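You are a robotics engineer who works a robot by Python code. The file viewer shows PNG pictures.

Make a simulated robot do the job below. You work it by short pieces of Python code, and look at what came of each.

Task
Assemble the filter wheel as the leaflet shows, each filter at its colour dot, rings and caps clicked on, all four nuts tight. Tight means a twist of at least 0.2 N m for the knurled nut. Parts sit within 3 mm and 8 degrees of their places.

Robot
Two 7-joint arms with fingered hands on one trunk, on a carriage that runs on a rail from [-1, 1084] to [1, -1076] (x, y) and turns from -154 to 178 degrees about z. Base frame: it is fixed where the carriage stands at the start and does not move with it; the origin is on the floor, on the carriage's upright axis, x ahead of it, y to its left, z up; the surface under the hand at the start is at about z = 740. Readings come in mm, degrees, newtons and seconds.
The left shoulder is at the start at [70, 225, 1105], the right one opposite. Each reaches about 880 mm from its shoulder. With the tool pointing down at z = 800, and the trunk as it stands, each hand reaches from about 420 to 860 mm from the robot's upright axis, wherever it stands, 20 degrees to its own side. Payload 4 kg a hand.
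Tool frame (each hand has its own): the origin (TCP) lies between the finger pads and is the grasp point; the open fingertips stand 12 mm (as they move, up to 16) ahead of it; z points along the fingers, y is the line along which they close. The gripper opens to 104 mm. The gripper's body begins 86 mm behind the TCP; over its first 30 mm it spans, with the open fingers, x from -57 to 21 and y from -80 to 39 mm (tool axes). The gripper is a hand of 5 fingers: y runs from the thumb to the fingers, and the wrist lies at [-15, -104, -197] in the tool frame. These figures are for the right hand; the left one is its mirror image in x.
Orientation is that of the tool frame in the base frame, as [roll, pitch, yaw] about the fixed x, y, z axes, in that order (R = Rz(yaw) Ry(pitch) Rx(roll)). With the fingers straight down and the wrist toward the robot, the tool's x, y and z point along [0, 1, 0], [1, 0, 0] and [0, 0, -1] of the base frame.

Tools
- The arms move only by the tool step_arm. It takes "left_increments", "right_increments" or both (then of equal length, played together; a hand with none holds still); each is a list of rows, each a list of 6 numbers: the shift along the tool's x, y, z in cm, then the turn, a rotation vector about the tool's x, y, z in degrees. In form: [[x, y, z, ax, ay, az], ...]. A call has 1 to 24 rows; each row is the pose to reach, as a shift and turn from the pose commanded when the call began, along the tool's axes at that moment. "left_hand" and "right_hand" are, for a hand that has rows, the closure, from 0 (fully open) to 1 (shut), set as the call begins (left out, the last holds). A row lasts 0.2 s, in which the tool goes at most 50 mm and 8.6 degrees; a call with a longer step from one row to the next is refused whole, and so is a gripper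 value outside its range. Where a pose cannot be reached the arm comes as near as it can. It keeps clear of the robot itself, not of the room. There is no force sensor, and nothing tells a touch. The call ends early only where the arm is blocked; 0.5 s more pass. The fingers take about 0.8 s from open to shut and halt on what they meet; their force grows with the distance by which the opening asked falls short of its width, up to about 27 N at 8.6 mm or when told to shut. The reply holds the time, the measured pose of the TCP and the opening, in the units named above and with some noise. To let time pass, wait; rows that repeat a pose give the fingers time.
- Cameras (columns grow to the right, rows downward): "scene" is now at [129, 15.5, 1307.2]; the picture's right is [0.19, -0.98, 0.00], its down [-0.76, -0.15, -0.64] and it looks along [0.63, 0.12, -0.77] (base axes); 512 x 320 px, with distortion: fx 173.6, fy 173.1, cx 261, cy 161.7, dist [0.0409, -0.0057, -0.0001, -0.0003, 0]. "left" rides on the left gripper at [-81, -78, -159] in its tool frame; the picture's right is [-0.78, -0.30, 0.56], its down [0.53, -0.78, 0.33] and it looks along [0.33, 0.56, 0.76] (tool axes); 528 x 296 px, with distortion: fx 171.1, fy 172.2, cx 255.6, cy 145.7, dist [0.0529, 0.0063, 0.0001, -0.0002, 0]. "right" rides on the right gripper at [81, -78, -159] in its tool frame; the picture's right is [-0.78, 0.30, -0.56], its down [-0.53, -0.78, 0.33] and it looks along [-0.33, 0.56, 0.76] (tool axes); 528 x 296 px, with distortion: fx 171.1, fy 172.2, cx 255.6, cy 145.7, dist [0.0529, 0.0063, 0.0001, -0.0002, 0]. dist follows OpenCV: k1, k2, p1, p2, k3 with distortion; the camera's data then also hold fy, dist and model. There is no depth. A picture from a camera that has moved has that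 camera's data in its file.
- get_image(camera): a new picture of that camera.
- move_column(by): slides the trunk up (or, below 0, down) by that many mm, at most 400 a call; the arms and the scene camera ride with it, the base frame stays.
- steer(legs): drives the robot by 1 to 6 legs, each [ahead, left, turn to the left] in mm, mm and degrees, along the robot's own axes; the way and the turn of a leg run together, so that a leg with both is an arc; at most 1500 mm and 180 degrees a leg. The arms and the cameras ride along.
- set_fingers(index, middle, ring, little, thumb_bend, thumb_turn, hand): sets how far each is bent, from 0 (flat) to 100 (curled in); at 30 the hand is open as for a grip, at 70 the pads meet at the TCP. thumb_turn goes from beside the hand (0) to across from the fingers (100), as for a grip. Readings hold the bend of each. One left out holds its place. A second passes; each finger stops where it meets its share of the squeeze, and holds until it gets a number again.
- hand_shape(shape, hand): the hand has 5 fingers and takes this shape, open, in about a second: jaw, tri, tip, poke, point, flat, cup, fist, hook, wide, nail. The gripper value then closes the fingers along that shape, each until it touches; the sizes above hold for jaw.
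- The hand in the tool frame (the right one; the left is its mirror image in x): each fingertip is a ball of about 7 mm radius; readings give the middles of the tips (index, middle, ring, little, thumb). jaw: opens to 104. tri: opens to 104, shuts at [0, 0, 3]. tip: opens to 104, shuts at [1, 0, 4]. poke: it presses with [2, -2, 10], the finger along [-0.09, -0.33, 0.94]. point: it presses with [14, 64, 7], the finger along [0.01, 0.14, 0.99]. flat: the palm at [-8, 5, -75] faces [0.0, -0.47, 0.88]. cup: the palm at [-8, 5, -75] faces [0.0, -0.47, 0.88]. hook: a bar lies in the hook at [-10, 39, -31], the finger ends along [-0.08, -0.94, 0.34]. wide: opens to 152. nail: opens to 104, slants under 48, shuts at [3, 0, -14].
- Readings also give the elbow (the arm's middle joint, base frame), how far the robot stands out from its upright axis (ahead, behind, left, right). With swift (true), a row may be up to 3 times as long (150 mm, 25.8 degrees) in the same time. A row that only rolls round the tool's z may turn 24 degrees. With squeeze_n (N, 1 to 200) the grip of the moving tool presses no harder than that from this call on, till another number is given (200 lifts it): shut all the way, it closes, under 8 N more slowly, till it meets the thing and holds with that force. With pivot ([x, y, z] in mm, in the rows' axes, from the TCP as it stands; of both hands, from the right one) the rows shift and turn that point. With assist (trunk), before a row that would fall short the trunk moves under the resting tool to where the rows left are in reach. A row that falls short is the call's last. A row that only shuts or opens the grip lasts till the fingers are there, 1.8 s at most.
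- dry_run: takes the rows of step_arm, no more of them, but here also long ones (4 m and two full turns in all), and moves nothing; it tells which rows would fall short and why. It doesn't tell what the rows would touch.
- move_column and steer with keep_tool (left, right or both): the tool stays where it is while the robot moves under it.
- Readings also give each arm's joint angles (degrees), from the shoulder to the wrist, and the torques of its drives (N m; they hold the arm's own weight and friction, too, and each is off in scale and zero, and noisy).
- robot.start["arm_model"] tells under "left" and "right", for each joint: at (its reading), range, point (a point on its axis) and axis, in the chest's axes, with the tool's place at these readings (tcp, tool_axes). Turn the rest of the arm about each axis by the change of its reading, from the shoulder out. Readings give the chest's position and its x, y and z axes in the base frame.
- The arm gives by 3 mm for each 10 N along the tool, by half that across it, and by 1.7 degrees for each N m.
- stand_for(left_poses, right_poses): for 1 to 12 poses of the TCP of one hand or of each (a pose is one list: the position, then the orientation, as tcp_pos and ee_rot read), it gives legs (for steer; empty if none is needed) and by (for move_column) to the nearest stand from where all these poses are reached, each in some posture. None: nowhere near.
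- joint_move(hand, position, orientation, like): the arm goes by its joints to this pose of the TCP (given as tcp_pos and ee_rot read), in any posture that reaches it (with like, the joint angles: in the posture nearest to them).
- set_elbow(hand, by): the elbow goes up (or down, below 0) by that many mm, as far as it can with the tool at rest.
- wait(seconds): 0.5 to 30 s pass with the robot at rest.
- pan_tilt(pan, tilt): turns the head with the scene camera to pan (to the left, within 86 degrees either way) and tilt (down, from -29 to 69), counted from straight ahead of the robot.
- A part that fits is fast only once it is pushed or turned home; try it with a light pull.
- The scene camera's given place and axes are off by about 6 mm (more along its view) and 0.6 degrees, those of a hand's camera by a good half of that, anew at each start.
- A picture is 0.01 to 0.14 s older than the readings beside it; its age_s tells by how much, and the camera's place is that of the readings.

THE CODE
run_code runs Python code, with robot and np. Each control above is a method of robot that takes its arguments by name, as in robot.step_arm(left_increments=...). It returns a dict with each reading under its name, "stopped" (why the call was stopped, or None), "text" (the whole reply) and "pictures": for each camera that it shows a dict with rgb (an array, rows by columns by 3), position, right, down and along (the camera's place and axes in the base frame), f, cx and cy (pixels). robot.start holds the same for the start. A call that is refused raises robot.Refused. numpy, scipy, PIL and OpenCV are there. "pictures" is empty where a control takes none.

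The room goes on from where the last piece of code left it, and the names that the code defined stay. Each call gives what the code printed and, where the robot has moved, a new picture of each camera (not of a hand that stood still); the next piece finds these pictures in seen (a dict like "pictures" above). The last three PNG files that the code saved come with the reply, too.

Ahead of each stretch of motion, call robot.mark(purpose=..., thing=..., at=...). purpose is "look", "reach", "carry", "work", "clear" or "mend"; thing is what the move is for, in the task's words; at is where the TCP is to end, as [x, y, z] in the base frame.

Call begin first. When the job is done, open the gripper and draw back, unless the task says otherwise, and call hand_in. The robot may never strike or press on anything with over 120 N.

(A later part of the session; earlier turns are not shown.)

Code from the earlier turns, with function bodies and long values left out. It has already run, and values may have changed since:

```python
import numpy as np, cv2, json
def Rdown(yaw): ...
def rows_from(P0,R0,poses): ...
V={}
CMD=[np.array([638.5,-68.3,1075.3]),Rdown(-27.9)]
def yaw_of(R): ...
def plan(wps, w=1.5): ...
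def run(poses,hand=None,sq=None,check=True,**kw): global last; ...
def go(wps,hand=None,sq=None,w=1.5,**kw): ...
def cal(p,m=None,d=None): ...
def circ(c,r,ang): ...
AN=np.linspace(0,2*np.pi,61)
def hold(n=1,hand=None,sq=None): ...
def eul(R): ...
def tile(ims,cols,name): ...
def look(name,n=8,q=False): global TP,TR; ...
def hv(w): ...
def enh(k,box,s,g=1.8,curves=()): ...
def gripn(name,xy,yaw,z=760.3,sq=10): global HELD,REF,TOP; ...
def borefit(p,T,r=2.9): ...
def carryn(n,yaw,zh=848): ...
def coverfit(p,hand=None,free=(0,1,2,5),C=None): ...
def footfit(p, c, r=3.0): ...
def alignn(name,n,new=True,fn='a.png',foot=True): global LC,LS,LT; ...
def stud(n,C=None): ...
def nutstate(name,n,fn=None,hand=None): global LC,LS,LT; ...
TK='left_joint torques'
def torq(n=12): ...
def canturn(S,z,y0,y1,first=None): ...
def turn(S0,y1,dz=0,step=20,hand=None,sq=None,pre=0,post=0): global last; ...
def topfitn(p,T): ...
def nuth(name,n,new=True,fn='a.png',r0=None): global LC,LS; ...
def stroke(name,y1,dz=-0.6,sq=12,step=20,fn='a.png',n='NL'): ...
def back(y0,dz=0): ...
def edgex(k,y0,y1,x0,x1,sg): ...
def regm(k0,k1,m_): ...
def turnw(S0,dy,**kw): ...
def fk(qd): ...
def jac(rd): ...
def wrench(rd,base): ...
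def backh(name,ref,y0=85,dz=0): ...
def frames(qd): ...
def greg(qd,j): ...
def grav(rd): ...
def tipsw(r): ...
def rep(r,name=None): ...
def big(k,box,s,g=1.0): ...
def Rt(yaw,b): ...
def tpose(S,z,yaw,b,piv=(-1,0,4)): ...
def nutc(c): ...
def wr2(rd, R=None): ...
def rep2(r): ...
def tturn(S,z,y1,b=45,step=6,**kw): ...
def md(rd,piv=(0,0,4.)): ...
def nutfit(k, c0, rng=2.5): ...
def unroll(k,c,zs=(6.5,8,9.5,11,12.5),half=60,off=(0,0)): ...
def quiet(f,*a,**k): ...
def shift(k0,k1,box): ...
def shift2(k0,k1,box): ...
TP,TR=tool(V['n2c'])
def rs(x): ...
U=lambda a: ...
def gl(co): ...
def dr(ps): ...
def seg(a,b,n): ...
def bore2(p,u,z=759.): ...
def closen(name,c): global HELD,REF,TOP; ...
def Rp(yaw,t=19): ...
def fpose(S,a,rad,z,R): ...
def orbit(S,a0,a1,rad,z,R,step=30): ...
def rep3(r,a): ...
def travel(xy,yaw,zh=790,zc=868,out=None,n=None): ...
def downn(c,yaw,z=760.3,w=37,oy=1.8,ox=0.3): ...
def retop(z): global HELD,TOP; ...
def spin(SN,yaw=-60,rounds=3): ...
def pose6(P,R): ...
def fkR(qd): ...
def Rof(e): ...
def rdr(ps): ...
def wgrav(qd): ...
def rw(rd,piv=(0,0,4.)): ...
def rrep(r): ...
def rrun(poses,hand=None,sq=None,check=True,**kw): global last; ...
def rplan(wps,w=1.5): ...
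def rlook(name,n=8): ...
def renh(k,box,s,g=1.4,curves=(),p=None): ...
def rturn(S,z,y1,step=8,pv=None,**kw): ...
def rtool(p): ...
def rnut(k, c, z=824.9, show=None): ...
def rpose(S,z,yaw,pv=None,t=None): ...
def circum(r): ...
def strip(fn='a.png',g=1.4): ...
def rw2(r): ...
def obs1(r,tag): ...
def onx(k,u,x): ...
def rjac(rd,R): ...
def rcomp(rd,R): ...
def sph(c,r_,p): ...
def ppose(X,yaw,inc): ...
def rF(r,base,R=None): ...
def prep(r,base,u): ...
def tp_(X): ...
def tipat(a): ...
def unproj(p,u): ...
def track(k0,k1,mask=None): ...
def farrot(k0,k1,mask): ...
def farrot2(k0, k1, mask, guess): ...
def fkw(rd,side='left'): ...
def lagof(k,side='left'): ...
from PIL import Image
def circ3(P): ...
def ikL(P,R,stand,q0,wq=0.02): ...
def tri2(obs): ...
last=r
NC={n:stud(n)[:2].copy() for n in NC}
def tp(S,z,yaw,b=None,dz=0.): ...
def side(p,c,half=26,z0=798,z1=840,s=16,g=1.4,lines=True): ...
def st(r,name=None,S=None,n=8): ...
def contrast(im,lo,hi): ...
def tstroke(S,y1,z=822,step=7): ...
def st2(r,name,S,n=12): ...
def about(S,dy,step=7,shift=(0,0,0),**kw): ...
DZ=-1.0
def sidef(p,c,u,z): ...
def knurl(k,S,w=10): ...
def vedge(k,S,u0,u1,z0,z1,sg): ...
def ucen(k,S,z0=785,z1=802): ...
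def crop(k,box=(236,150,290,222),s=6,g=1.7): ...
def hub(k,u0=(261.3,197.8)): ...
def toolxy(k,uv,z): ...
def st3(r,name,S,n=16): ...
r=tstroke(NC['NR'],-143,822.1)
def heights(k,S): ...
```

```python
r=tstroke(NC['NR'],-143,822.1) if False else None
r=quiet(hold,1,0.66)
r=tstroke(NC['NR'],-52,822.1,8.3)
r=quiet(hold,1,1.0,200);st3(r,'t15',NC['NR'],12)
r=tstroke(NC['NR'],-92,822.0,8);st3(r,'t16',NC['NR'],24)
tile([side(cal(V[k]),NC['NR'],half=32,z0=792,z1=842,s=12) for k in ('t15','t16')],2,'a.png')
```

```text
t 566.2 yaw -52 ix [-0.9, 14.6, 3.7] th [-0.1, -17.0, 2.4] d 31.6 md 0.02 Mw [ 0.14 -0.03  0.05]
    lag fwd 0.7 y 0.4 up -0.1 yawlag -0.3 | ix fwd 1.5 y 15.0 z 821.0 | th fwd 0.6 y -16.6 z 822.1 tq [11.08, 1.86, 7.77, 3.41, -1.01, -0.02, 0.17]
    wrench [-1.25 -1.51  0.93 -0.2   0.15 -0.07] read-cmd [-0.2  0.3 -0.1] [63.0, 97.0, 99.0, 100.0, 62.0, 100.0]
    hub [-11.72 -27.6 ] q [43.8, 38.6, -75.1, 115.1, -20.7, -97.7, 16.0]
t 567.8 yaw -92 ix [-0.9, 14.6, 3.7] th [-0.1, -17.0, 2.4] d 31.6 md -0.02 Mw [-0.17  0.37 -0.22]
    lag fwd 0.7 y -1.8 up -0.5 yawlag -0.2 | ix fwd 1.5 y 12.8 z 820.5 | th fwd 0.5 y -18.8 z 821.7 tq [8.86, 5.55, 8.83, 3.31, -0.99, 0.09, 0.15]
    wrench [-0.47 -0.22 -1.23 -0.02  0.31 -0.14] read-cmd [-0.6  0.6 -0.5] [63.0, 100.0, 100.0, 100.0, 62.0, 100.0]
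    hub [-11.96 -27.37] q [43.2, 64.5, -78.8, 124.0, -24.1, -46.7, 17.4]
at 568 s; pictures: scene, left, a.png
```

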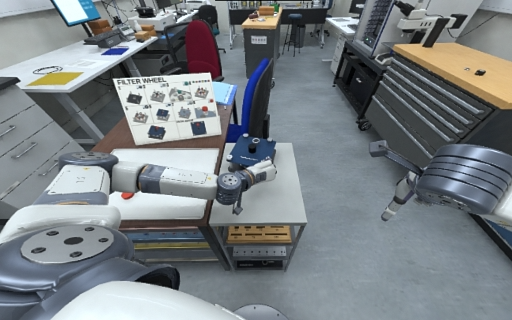

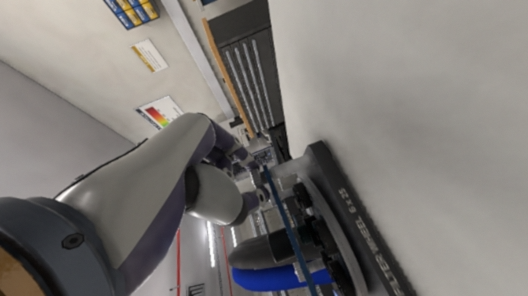

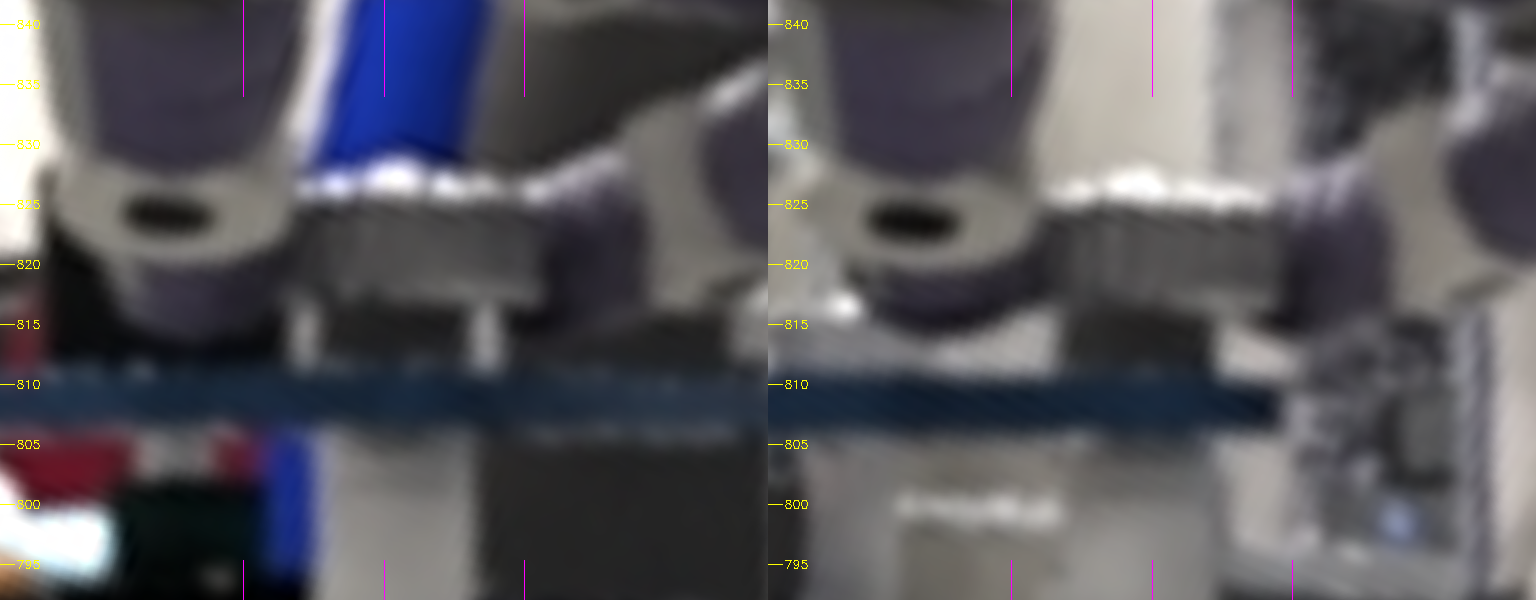

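```python
r=tstroke(NC['NR'],-120,822.2,7);st3(r,'t17',NC['NR'],24);heights('t17',NC['NR'])
tile([side(cal(V[k]),NC['NR'],half=32,z0=792,z1=842,s=12) for k in ('t13','t17')],2,'a.png')
```

```text
t 569.0 yaw -120 ix [-0.9, 14.6, 3.7] th [-0.1, -17.0, 2.4] d 31.6 md -2.72 Mw [-15.07  18.89 -13.99]
    lag fwd -0.3 y -1.6 up -0.3 yawlag -0.0 | ix fwd 0.5 y 13.0 z 820.8 | th fwd -0.4 y -18.6 z 822.1 tq [8.74, 7.38, 9.39, 2.64, -0.18, -0.43, 0.0]
    wrench [-1.2   6.78 11.23  0.22  0.25  0.11] read-cmd [ 0.8  0.5 -0.7] [63.0, 100.0, 100.0, 100.0, 62.0, 100.0]
    hub [-12.19 -27.34] q [29.0, 71.9, -58.5, 114.4, -46.5, -0.4, 33.0]
t17 camz 804.9 c -0.7 w 13.3 top 824.96 hb 816.42 hbR 815.33 ctL 810.79 ctR 810.55 cb 805.89 cbR 806.07 | top-ctR 14.40 hbR-ctR 4.78 hb-ctR 5.87 top-cbR 18.89
at 569 s; pictures: scene, left, a.png
```

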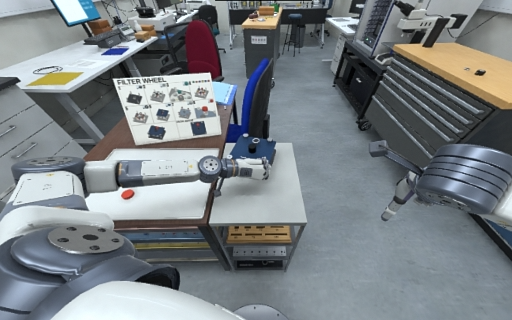

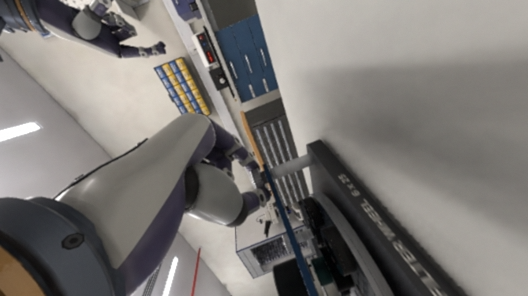

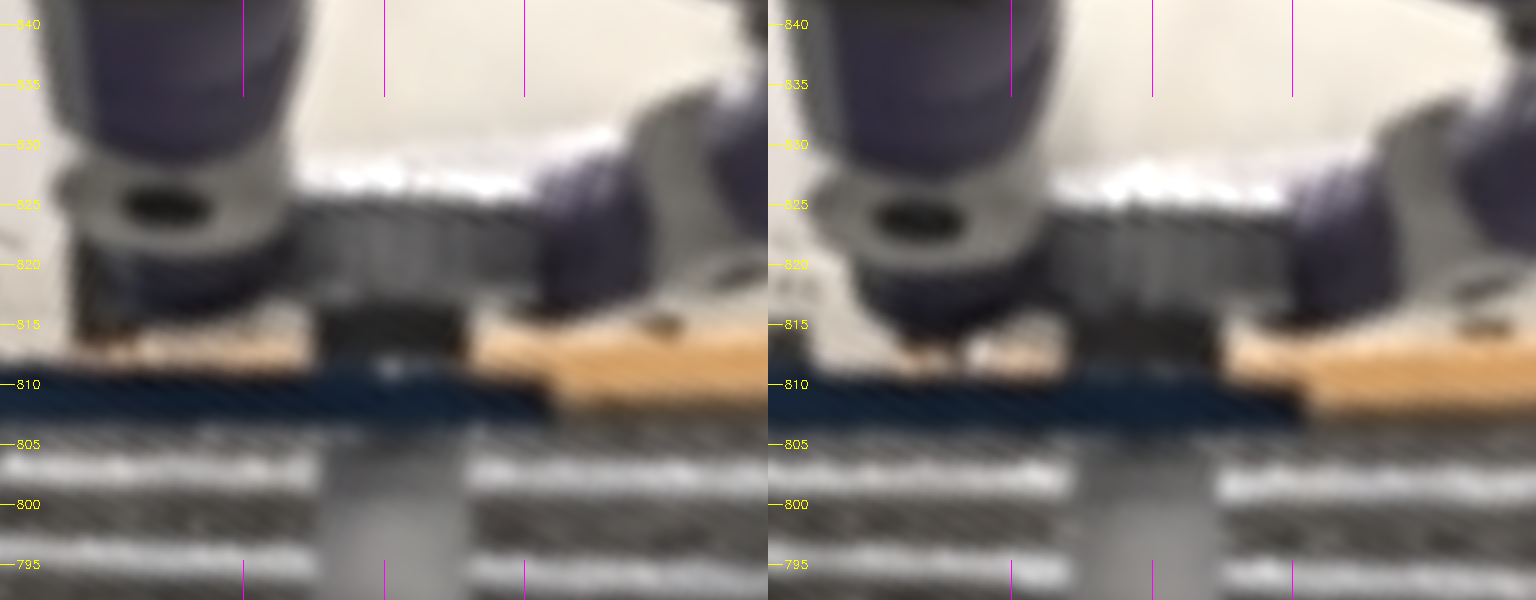

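```python
r=tstroke(NC['NR'],-144,822.2,8);st3(r,'t18',NC['NR'],24);heights('t18',NC['NR'])
tile([side(cal(V[k]),NC['NR'],half=32,z0=792,z1=842,s=12) for k in ('t14','t18')],2,'a.png')
```

```text
t 570.2 yaw -144 ix [-0.9, 14.6, 3.7] th [-0.1, -17.0, 2.4] d 31.6 md 0.04 Mw [ 0.4  -0.21  0.18]
    lag fwd -2.4 y -1.1 up 0.8 yawlag -0.5 | ix fwd -1.6 y 13.6 z 821.8 | th fwd -2.5 y -18.0 z 823.2 tq [9.82, 9.76, 9.78, 2.07, 0.65, -0.27, 0.17]
    wrench [ 0.25  2.25 10.63 -0.25 -0.18  0.11] read-cmd [0.4 0.8 0.8] [63.0, 100.0, 100.0, 100.0, 62.0, 100.0]
    hub [-12.22 -27.42] q [19.5, 63.1, -35.4, 97.9, -43.4, 42.6, 19.5]
t18 camz 805.7 c 0.7 w 13.5 top 826.75 hb 817.56 hbR 816.05 ctL 812.97 ctR 811.85 cb 807.67 cbR 807.24 | top-ctR 14.90 hbR-ctR 4.20 hb-ctR 5.72 top-cbR 19.50
at 570 s; pictures: scene, left, a.png
```

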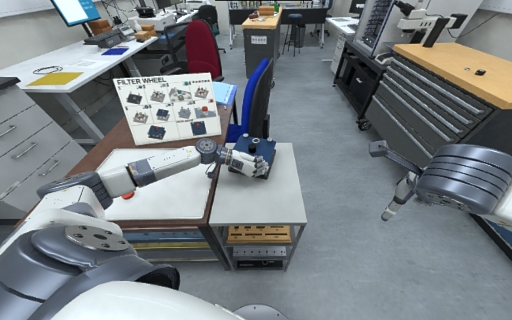

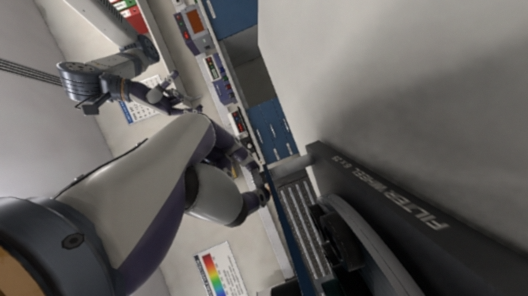

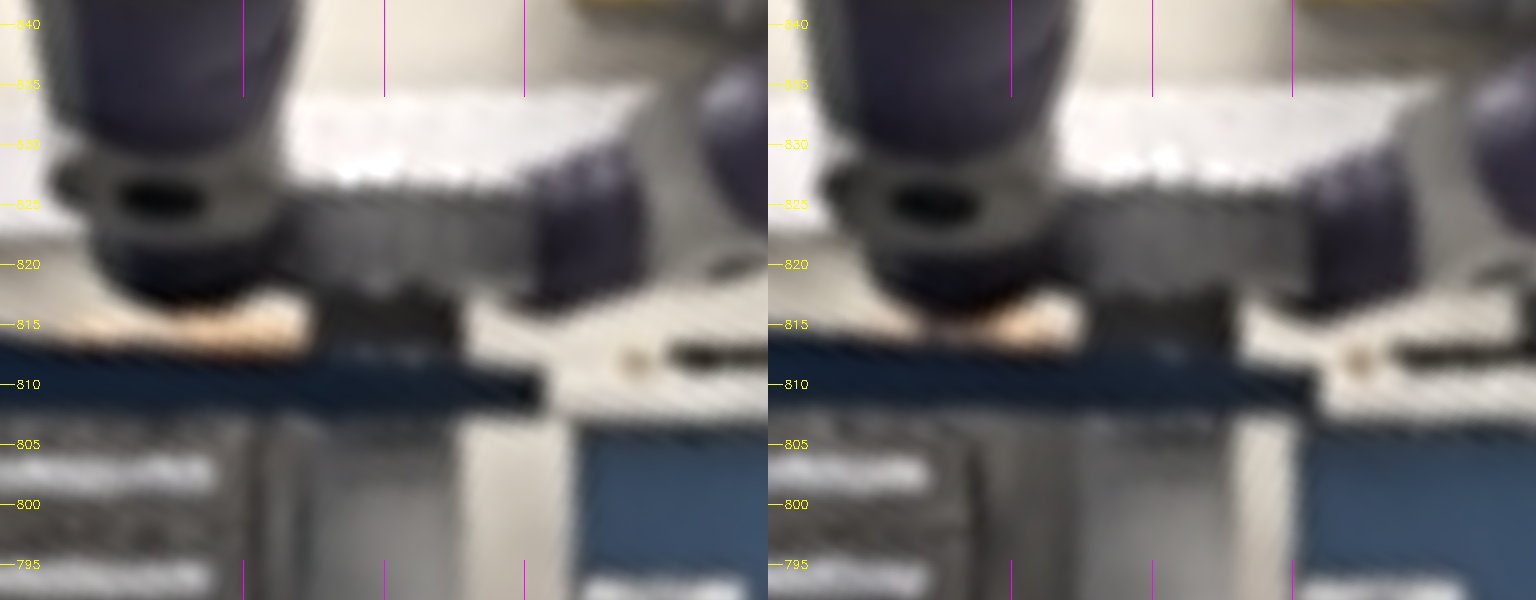

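```python
l0=last
r=quiet(hold,1,0.64);st2(r,'t19',NC['NR'],16);print('release',wrench(l0,r[TK])[0]);heights('t19',NC['NR'])
NC['NL']=np.array([643.4,-7.4])
A0=tp(NC['NR'],846,-140,dz=DZ);A1=tp(NC['NL'],848,-80,dz=DZ);A2=tp(NC['NL'],822.3,-72,dz=DZ)
robot.mark(purpose='reach',thing='near-left knurled nut',at=A2[0].tolist())
r=quiet(go,[(A0[0],A0[1],14),(A1[0],A1[1],30),(A2[0],A2[1],11)],w=1.2);st2(r,'u1',NC['NL'],24);heights('u1',NC['NL']);print(r['left_joint angles'])
tile([side(cal(V['t19']),NC['NR'],half=32,z0=792,z1=842,s=12),side(cal(V['u1']),NC['NL'],half=32,z0=792,z1=842,s=12)],2,'a.png')
```

```text
t 571.7 yaw -144 ix [0.2, 26.2, 4.0] th [-0.2, -26.8, 2.6] d 53.0 md 0.07 Mw [ 0.06 -0.1   0.13]
    lag fwd -1.6 y -0.1 up 0.3 yawlag -0.4 | ix fwd -0.2 y 26.1 z 822.3 | th fwd -1.6 y -26.9 z 822.6 tq [8.58, 8.91, 9.55, 2.77, 0.78, 0.01, 0.15]
    wrench [-0.25  4.   10.55 -0.22 -0.04  0.06] read-cmd [0.5 0.8 0.8] [55.0, 93.0, 96.0, 97.0, 54.0, 100.0]
release [ 0.51 -1.71  0.08 -0.02 -0.14  0.05]
t19 camz 805.4 c 1.3 w 13.5 top 826.01 hb 816.88 hbR 816.59 ctL 812.55 ctR 811.29 cb 807.01 cbR 806.74 | top-ctR 14.72 hbR-ctR 5.30 hb-ctR 5.59 top-cbR 19.27
t 574.7 yaw -72 ix [0.2, 26.2, 4.0] th [-0.2, -26.8, 2.6] d 53.0 md 0.02 Mw [-0.19  0.31 -0.15]
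    lag fwd 0.6 y 0.3 up 0.7 yawlag -0.3 | ix fwd 2.0 y 26.5 z 822.8 | th fwd 0.6 y -26.5 z 823.1 tq [6.63, 9.7, 8.24, 2.85, -1.01, 0.12, 0.13]
    wrench [-1.1   0.83  0.24 -0.    0.35 -0.12] read-cmd [-0.3  0.9  1.4] [55.0, 93.0, 95.0, 96.0, 54.0, 100.0]
u1 camz 806.6 c -0.5 w 12.2 top 824.40 hb 815.94 hbR 815.02 ctL 810.06 ctR 809.68 cb 805.72 cbR 805.94 | top-ctR 14.72 hbR-ctR 5.34 hb-ctR 6.26 top-cbR 18.46
[4.4, 72.1, -37.5, 124.4, -23.4, -50.0, 18.3]
at 575 s; pictures: scene, left, a.png
```

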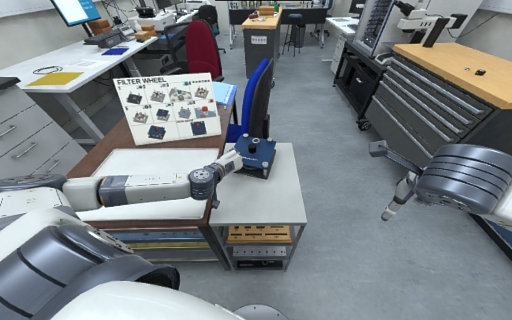

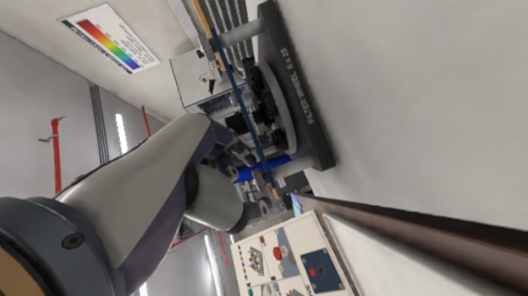

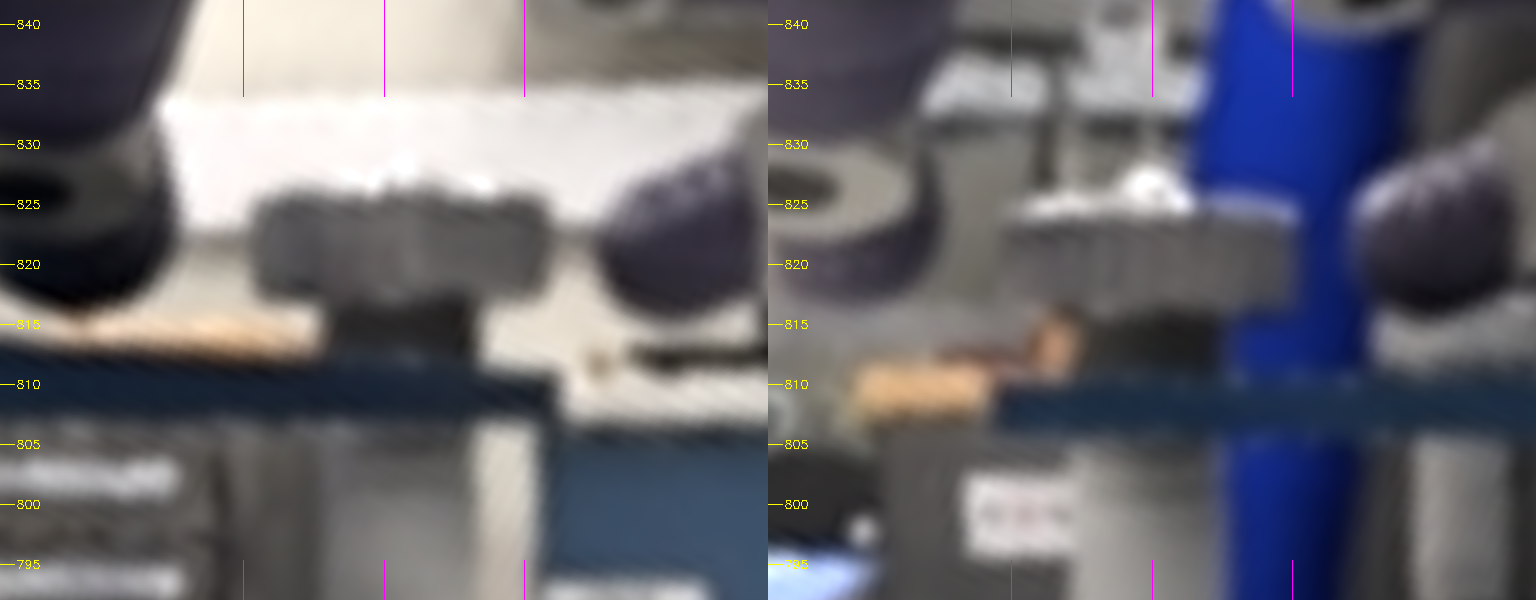

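```python
print(last['left_elbow'])
NC['NL']=NC['NL']+0.4*U(90)[:2]
r=quiet(run,[tp(NC['NL'],820.6,-72,dz=DZ)],check=False)
robot.mark(purpose='work',thing='near-left knurled nut',at=CMD[0].tolist())
r=quiet(hold,1,1.0,200);st3(r,'u2',NC['NL'],16)
r=tstroke(NC['NL'],-96,820.6,8);st3(r,'u3',NC['NL'],24);print(r['left_elbow'])
tile([side(cal(V[k]),NC['NL'],half=32,z0=792,z1=842,s=12) for k in ('u2','u3')],2,'a.png')
```

```text
[339.4, 325.9, 1002.9]
t 576.7 yaw -72 ix [-0.8, 14.2, 3.4] th [-0.8, -18.3, 2.1] d 32.5 md 0.00 Mw [-0.17  0.11 -0.07]
    lag fwd 1.5 y -0.3 up 0.3 yawlag -0.6 | ix fwd 2.0 y 13.9 z 820.1 | th fwd 0.8 y -18.6 z 820.5 tq [5.44, 9.87, 8.3, 2.64, -0.82, 0.15, 0.18]
    wrench [-1.86  0.42  0.6  -0.07  0.31 -0.13] read-cmd [0.5 0.6 0.3] [64.0, 95.0, 97.0, 98.0, 61.0, 100.0]
    hub [-11.56 -30.05] q [4.2, 72.0, -37.5, 124.1, -23.9, -49.7, 18.7]
t 577.9 yaw -96 ix [0.1, 14.1, 3.9] th [-1.1, -16.5, 2.4] d 30.7 md 0.19 Mw [-0.67 -0.82  0.58]
    lag fwd 4.3 y -2.1 up 0.4 yawlag 0.2 | ix fwd 5.6 y 12.0 z 820.8 | th fwd 3.7 y -18.6 z 820.3 tq [3.78, 10.35, 5.89, 3.84, -0.13, 0.53, 0.22]
    wrench [-6.33  2.88 -2.92  0.16  0.4  -0.02] read-cmd [3.3 2.2 0.6] [64.0, 100.0, 100.0, 100.0, 61.0, 100.0]
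    hub [-11.87 -27.18] q [-8.9, 84.8, -28.3, 117.0, -58.2, -20.3, 54.9]
[334.7, 350.8, 1074.9]
at 578 s; pictures: scene, left, a.png
```

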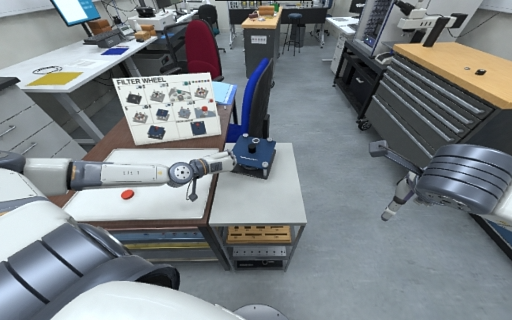

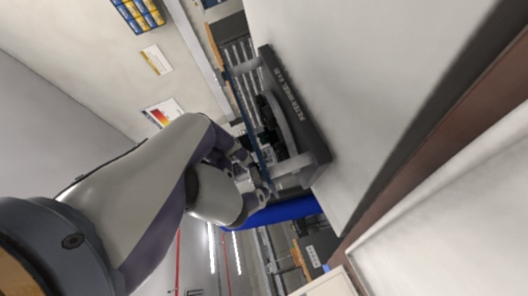

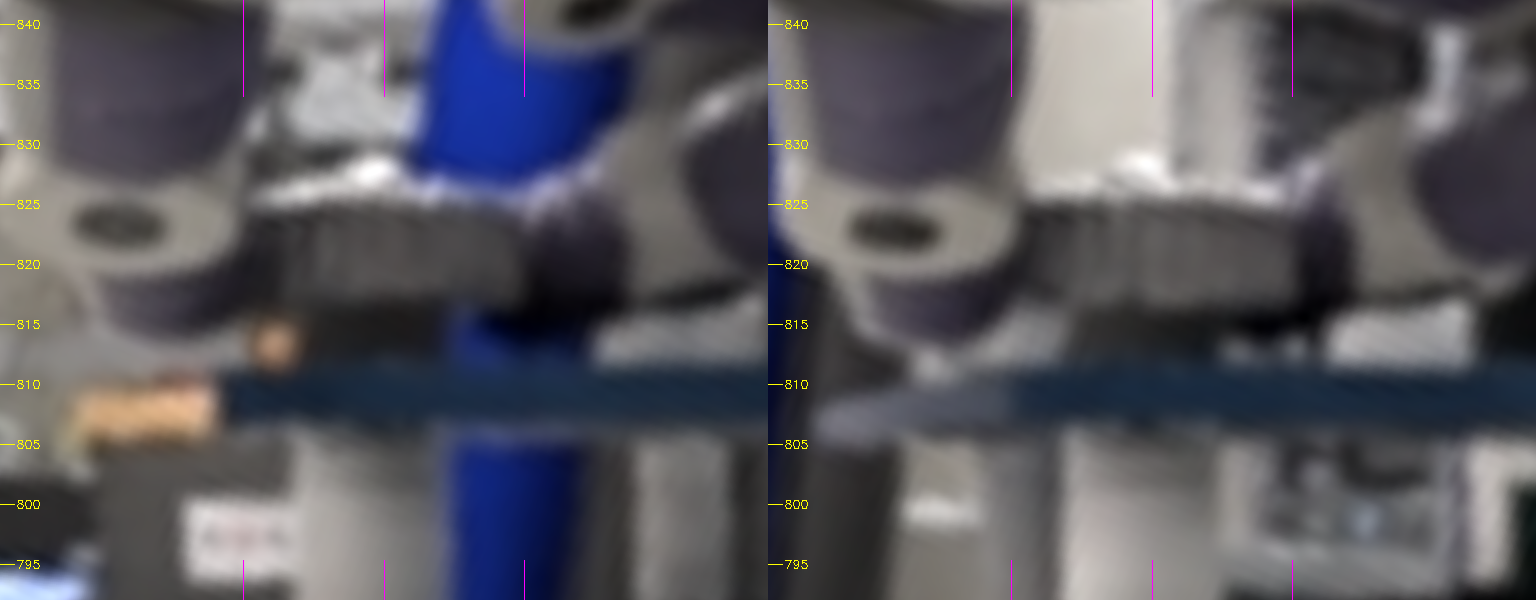

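```python
def st4(r,name,S,n=16):
    ft=np.array(r['left_fingertips']);p=look(name,n,q=True);y=yaw_of(CMD[1]);f=U(y+90);rd=np.array(r['left_tcp_pos']);m=(ft[0]+ft[4])/2
    mid=rd+CMD[1]@m-np.r_[S[:2],0];h=hub(name)
    print('t %.1f yaw %.0f lagfwd read %.1f cam %.1f  lag y %.1f | tips mid fwd %.1f y %.1f z %.1f'%(r['time_s'],y,(rd-CMD[0])@f,(TP-CMD[0])@f,(rd-CMD[0])@U(y),mid@f,mid@U(y),mid[2]),'ix',ft[0].tolist(),'th',ft[4].tolist(),'hub',toolxy(name,h,-22)[:2].round(2),'tq',r[TK])
NC['NL']=NC['NL']+[-0.2,0.8]
r=quiet(run,[tp(NC['NL'],821.2,-96,dz=0.0)]*2,0.72,check=False);st4(r,'u4',NC['NL'])
r=quiet(hold,1,1.0,200);st4(r,'u5',NC['NL'])
tile([side(cal(V[k]),NC['NL'],half=32,z0=792,z1=842,s=12) for k in ('u4','u5')],2,'a.png')
```

```text
t 578.8 yaw -96 lagfwd read 1.2 cam 0.8  lag y -1.2 | tips mid fwd 0.7 y -2.2 z 821.2 ix [0.2, 21.2, 4.1] th [-0.9, -23.3, 2.0] hub [-16.61 -27.45] tq [5.74, 11.25, 8.68, 1.93, -0.44, -0.59, 0.2]
t 580.4 yaw -96 lagfwd read 0.7 cam 1.8  lag y 1.0 | tips mid fwd 0.6 y -0.3 z 821.1 ix [-1.5, 15.0, 3.7] th [0.3, -17.5, 3.7] hub [-11.7  -27.64] tq [4.74, 11.66, 7.99, 1.96, -0.39, -0.58, 0.18]
at 580 s; pictures: scene, left, a.png
```

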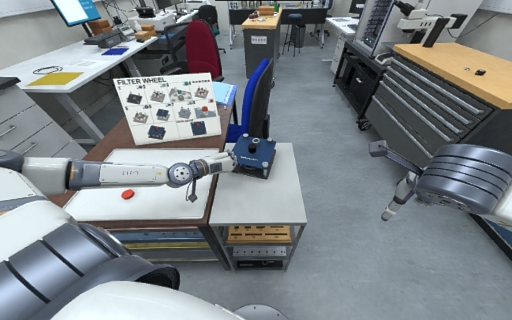

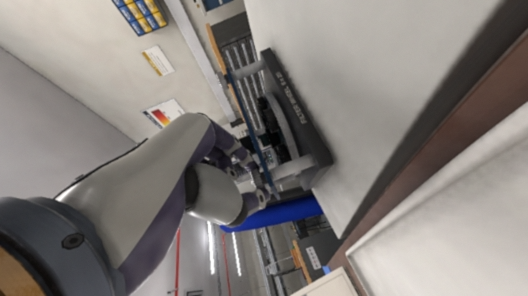

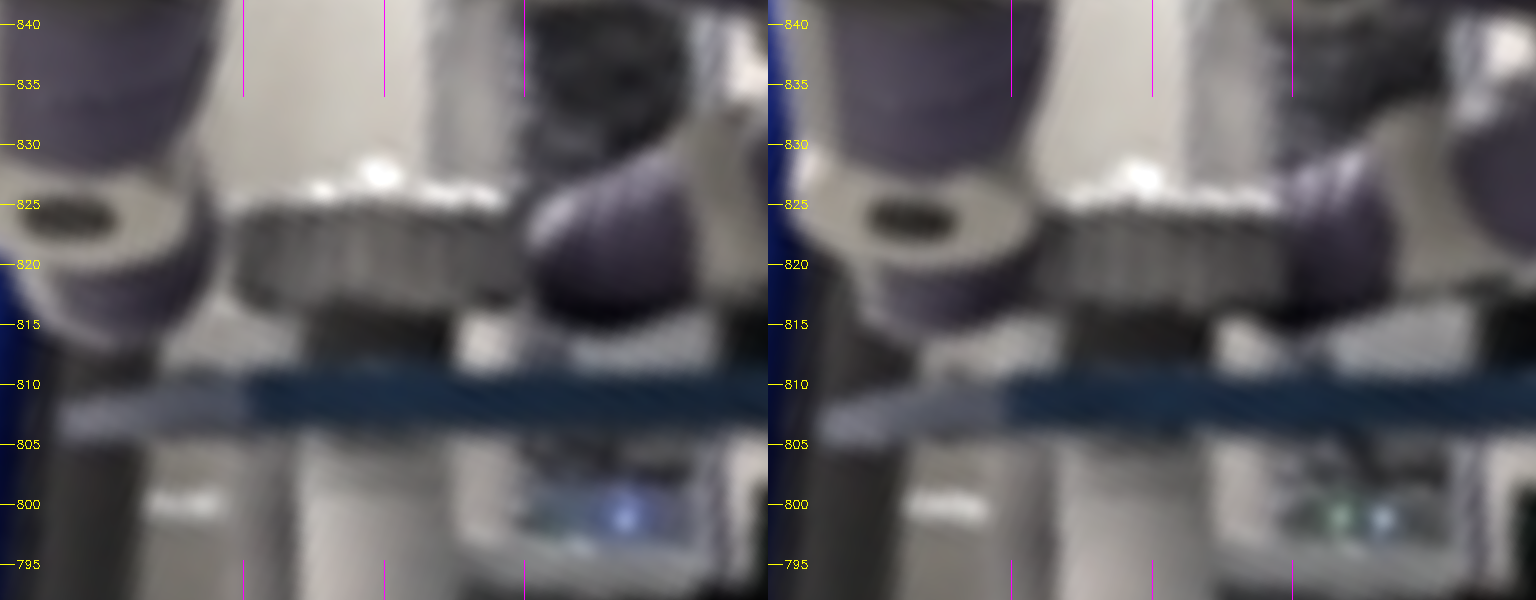

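```python
def final(S,z,dy=-20,back=1.5,dz0=0.0):
    y0=yaw_of(CMD[1]);ps=[tp(S,z,y0+dy*f,dz=dz0+back) for f in (0.2,0.6,1.0)]
    return quiet(run,ps)
r=final(NC['NL'],821.2-0.5,-20,1.6);st4(r,'u6',NC['NL'],24)
tile([side(cal(V[k]),NC['NL'],half=32,z0=792,z1=842,s=12) for k in ('u5','u6')],2,'a.png')
```

```text
t 581.6 yaw -116 lagfwd read 1.2 cam 1.8  lag y -1.4 | tips mid fwd -1.2 y -0.7 z 819.8 ix [-0.8, 16.4, 4.7] th [-2.7, -15.0, 1.8] hub [-12.51 -26.38] tq [5.44, 11.4, 8.01, 1.44, -0.06, -0.98, 0.17]
at 582 s; pictures: scene, left, a.png
```

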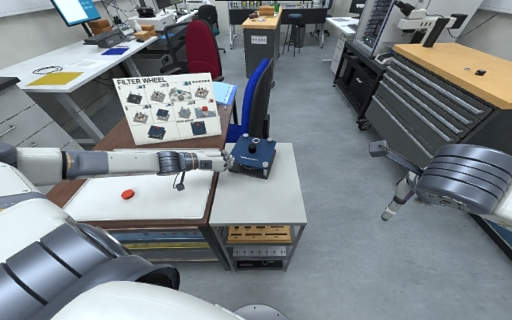

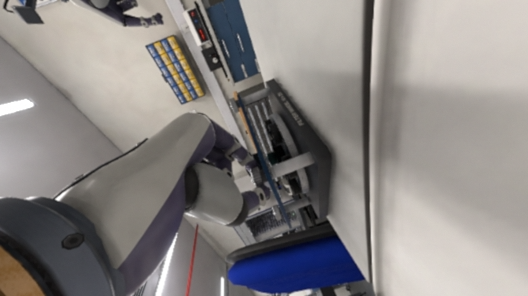

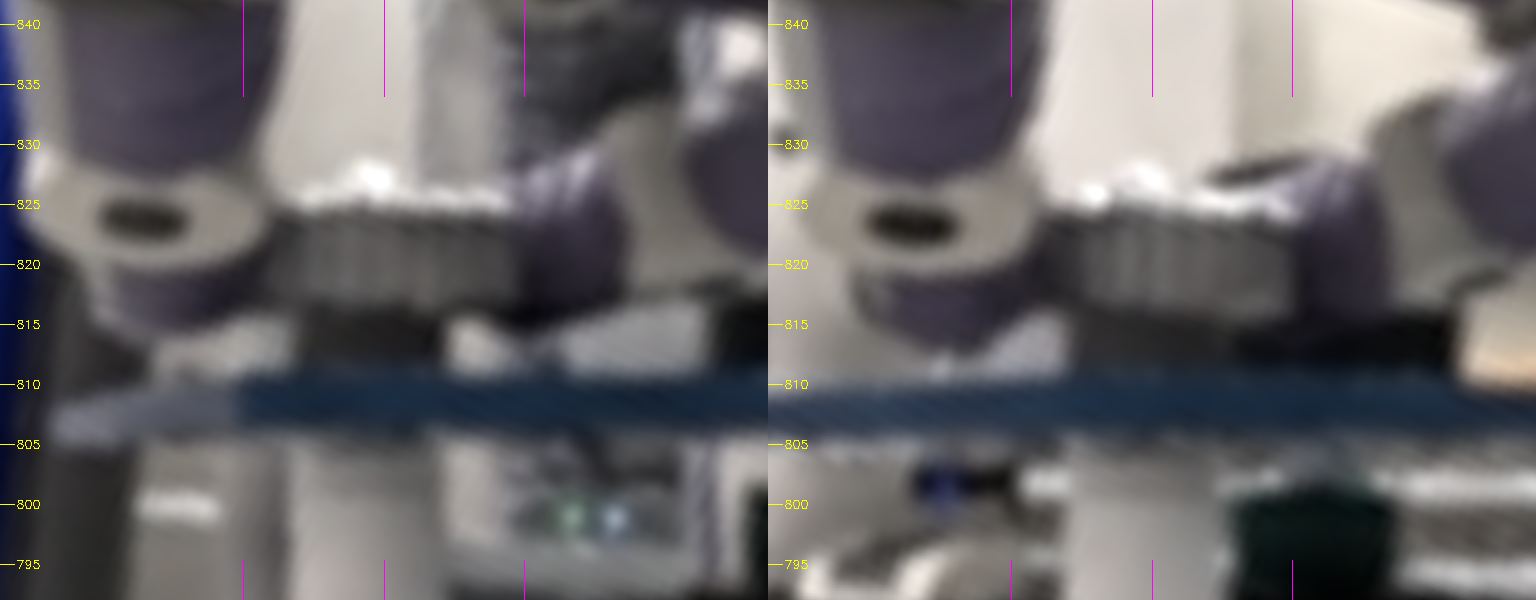

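```python
l0=last
robot.mark(purpose='clear',thing='near-left knurled nut',at=[643,-7,846])
r=quiet(hold,1,0.64);st4(r,'u7',NC['NL']);print('release',wrench(l0,r[TK])[0],r['left_joint angles']);heights('u7',NC['NL'])
NC['FL']=np.array([783.3,-66.0]);NC['FR']=np.array([751.7,-176.8])
def up(S,z,yaw):R_=Rdown(yaw);return np.r_[S[:2],z]-R_@np.array([-0.2,-0.8,3.4]),R_
A0=tp(NC['NL'],846,-112);A1=tp((NC['NL']+NC['FL'])/2+[0,10],868,-45,30);A2=up(NC['FL'],846,62)
A1b=up(NC['FL']+[-8,3],860,30)
ps=plan([(A0[0],A0[1],14,8),(A1[0],A1[1],30,14),(A1b[0],A1b[1],30,14),(A2[0],A2[1],12,14)],1.2);print(len(ps))
ex=[up(NC['FL'],822,y) for y in (62,20,-20,-60,-90,-110,-130)]
print(robot.dry_run(left_increments=rows_from(CMD[0],CMD[1],ps[::2][-14:]+ex))['text'])
tile([side(cal(V[k]),NC['NL'],half=32,z0=792,z1=842,s=12) for k in ('u7',)],1,'a.png')
```

```text
t 583.0 yaw -116 lagfwd read 0.8 cam 0.5  lag y -2.3 | tips mid fwd -0.5 y -3.3 z 821.9 ix [0.4, 24.9, 3.9] th [-0.5, -26.9, 3.6] hub [-16.92 -32.01] tq [6.24, 12.2, 8.9, 0.73, 0.21, -0.79, 0.11]
release [-1.58  1.67 -0.88 -0.09  0.01  0.04] [-7.7, 88.3, -29.3, 105.7, -148.7, -23.2, 141.3]
u7 camz 804.2 c -0.8 w 12.2 top 825.60 hb 817.67 hbR 819.78 ctL 811.62 ctR 810.29 cb 804.81 cbR 806.87 | top-ctR 15.31 hbR-ctR 9.49 hb-ctR 7.37 top-cbR 18.73
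17
left hand would fall short: row 15, 16 (row 15: the arm is stretched; short by 1.0 mm and 7.0 degrees; no clear posture reaches the last pose from here; it does with the tool turned by [3.0, -30.0, 0.0] degrees about the base axes; with assist the robot looks for a place from which the rows are in reach)
left fingertips at the last pose, as now bent (base frame): [[766.0, -86.0, 821.0], [792.0, -68.0, 873.0], [807.0, -77.0, 883.0], [816.0, -83.0, 889.0], [801.0, -46.0, 822.0]]
at 583 s; pictures: scene, left, a.png
```

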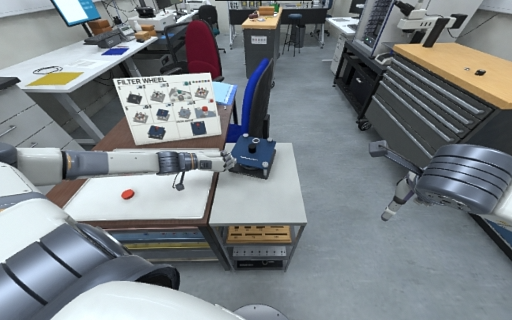

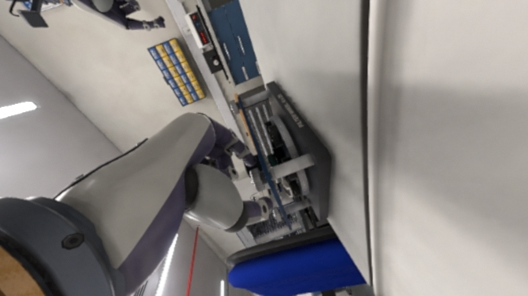

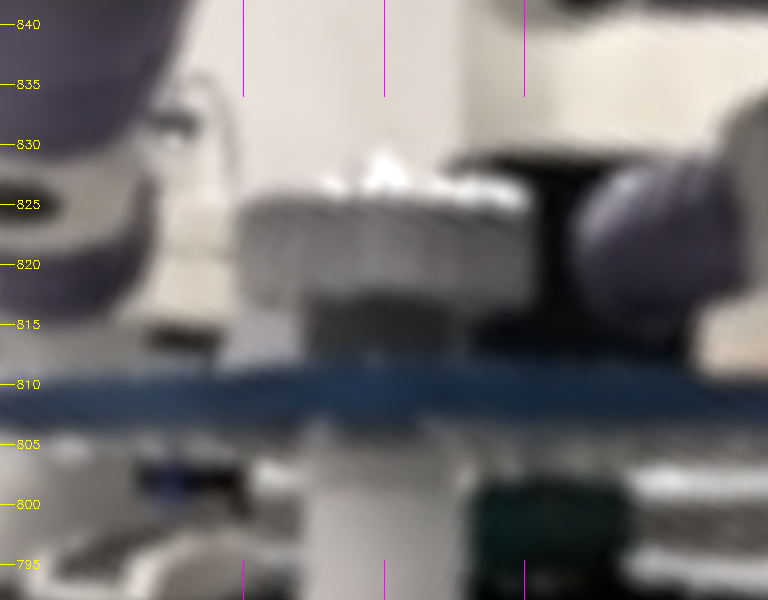

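```python
robot.mark(purpose='reach',thing='far-left knurled nut',at=A2[0].tolist())
r=run(ps,swift=True);print(r['left_joint angles'],r['left_elbow'])
p=look('v1',16)
P,R,i2,e2=coverfit(p);print(P,eul(R),i2,{n:stud(n,(P,R))[:2].round(1) for n in NC})
cur=[circ(np.r_[NC[n],826.3],12.3,AN) for n in NC]
Image.fromarray(enh('v1',(200,100,400,280),5,1.3,cur)).save('a.png')
```

```text
t 587.8 tcp [783.5 -64.4 849.4] yaw 62.2 rot [179.9, 0.1, 152.2] cmd [783.5 -65.2 849.4] w 36.7  
[60.2, 25.2, -35.2, 58.3, 5.5, -110.0, 91.0] [475.4, 43.5, 975.2]
v1 true [782.56 -65.39 849.26] yaw 62.23 tilt [0.11 0.06] true-cmd [-0.94 -0.19 -0.14] dz 0.32
[695.09 -98.22 809.97] [  0.     0.   -15.93] (90, 0.142) {'NL': array([643.1,  -5.1]), 'FL': array([783.5, -64.3]), 'FR': array([ 751.8, -174.8]), 'NR': array([ 601.6, -150.5])}
at 588 s; pictures: scene, left, a.png
```

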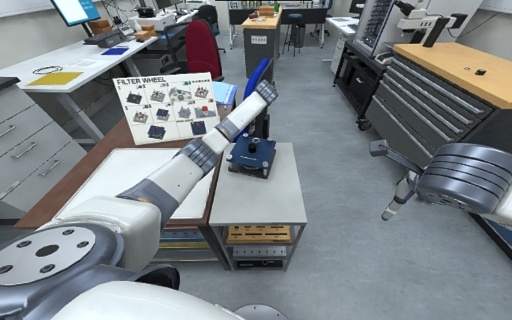

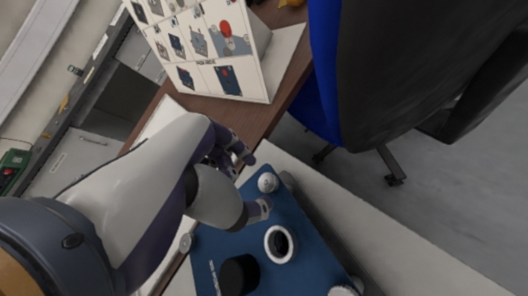

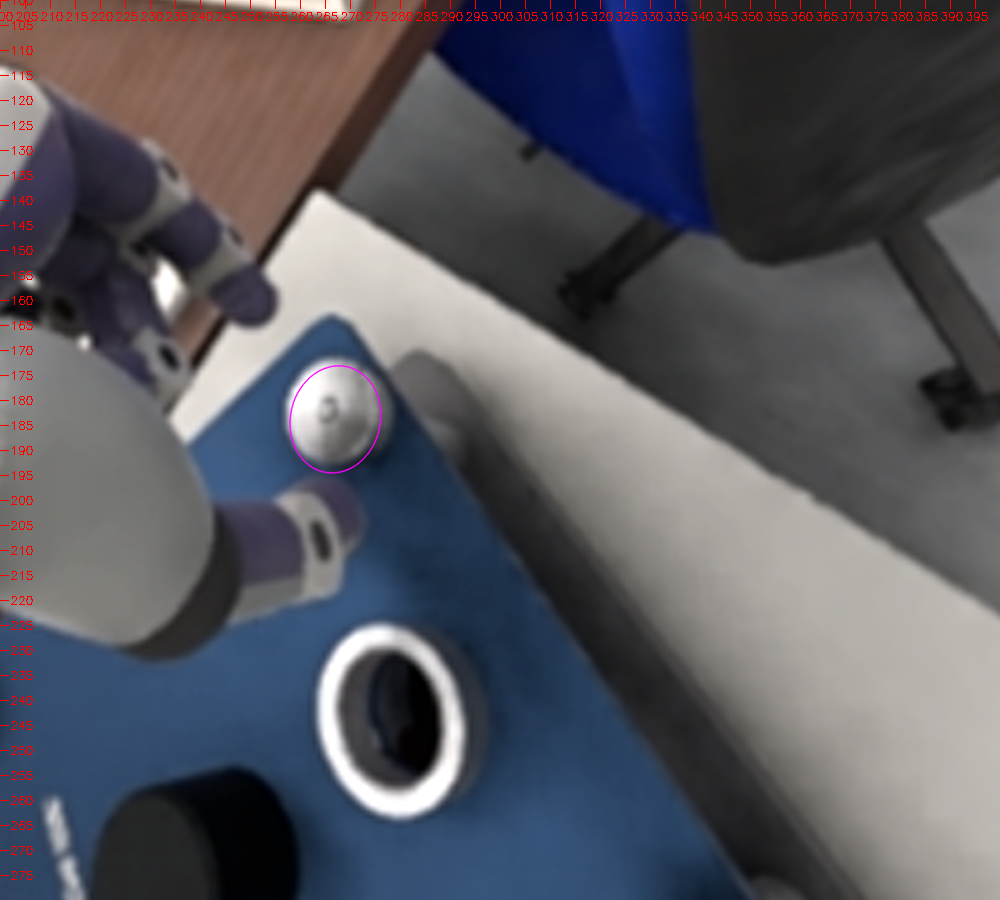

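```python
NC['FL']=np.array([783.8,-65.0])
def st5(r,S):
    ft=np.array(r['left_fingertips']);y=yaw_of(CMD[1]);rd=np.array(r['left_tcp_pos']);lag=CMD[1].T@(rd-CMD[0]);w=md(r)
    print('t %.1f yaw %.0f lag(tool) %s ix %s th %s d %.1f md %.2f Mw %s'%(r['time_s'],y,lag.round(1),ft[0].tolist(),ft[4].tolist(),np.linalg.norm(ft[0]-ft[4]),w[0],w[3].round(2)))
def uroll(S,y1,z=822,step=22,**kw):
    y0=yaw_of(CMD[1]);n=max(1,int(np.ceil(abs(y1-y0)/step-1e-6)));return quiet(run,[up(S,z,y) for y in np.linspace(y0,y1,n+1)[1:]],**kw)
A=up(NC['FL'],822,62);r=quiet(go,[(A[0],A[1],13)],w=1,hand=0.68);st5(r,NC['FL'])
robot.mark(purpose='work',thing='far-left knurled nut',at=A[0].tolist())
r=quiet(hold,1,0.84,10);st5(r,NC['FL']);look('v2',12,q=True)
r=uroll(NC['FL'],-14);st5(r,NC['FL']);look('v3',12,q=True)
tile([crop(k,(236,150,296,222),8,1.3) for k in ('v2','v3')],2,'a.png')
```

```text
t 589.0 yaw 62 lag(tool) [-0.  -0.7  1.3] ix [-0.6, 24.7, 4.6] th [0.1, -24.4, 2.9] d 49.1 md -0.03 Mw [-0.01  0.08 -0.07]
t 590.3 yaw 62 lag(tool) [ 0.1 -0.4  1.6] ix [-1.2, 16.7, 3.3] th [-0.5, -16.2, 3.2] d 32.9 md 0.02 Mw [-0.04 -0.08  0.05]
t 591.6 yaw -14 lag(tool) [ 1.1 -0.6  1.4] ix [-0.2, 16.5, 3.3] th [-1.5, -17.3, 2.2] d 33.8 md -0.01 Mw [-0.59 -0.46  0.18]
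at 592 s; pictures: scene, left, a.png
```

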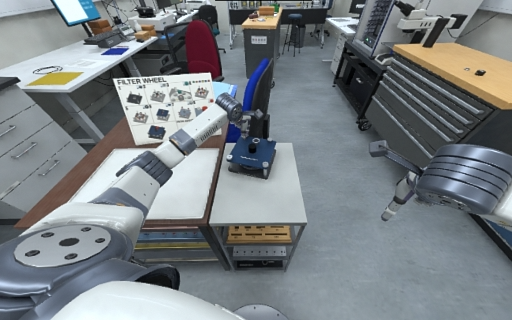

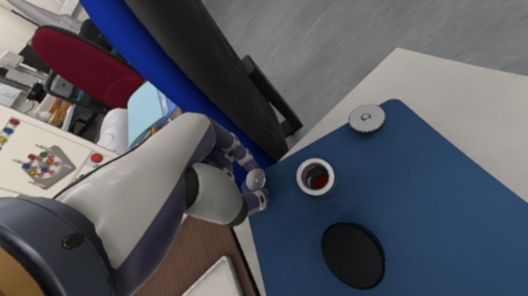

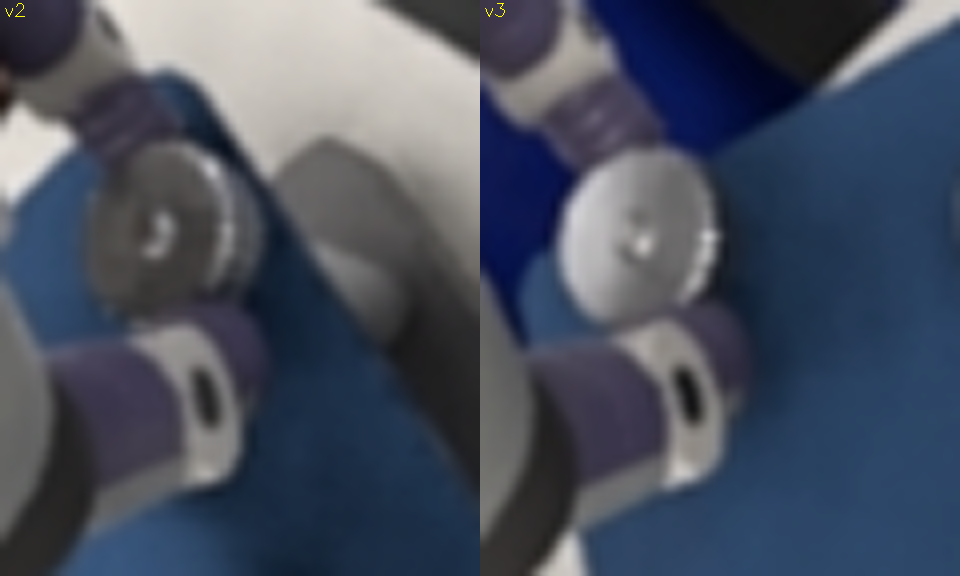

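```python
r=uroll(NC['FL'],-90,822.3);st5(r,NC['FL']);look('v4',8,q=True)
def hubx(k):return toolxy(k,hub(k),-22)[:2].round(2)
print([hubx(k) for k in ('v2','v3','v4')])
assert abs(np.array(r['left_fingertips'])[4,0])<2.6
r=quiet(hold,1,0.70);r=uroll(NC['FL'],62,822.5);r=quiet(hold,1,0.84,10);st5(r,NC['FL']);look('v5',8,q=True)
r=uroll(NC['FL'],-14,822.3);st5(r,NC['FL']);look('v6',8,q=True);print([hubx(k) for k in ('v5','v6')])
tile([crop(k,(236,150,296,222),8,1.3) for k in ('v4','v5','v6')],3,'a.png')
```

```text
t 593.0 yaw -90 lag(tool) [ 1.8 -1.8 -0.6] ix [0.7, 16.3, 2.5] th [-1.0, -18.1, 3.4] d 34.5 md 0.00 Mw [-0.71 -0.27  0.09]
[array([-11.64, -28.89]), array([-12.06, -28.68]), array([-12.37, -29.  ])]
t 597.7 yaw 62 lag(tool) [-0.3 -1.4 -0.9] ix [0.6, 17.4, 3.6] th [0.7, -17.4, 2.3] d 34.8 md 0.05 Mw [-0.24  0.01  0.04]
t 599.0 yaw -14 lag(tool) [ 1.1 -0.2 -0.1] ix [0.6, 17.4, 3.6] th [-1.1, -16.8, 2.6] d 34.3 md 0.00 Mw [-0.62  0.   -0.04]
[array([-11.71, -28.3 ]), array([-12.15, -28.53])]
at 599 s; pictures: scene, a.png
```

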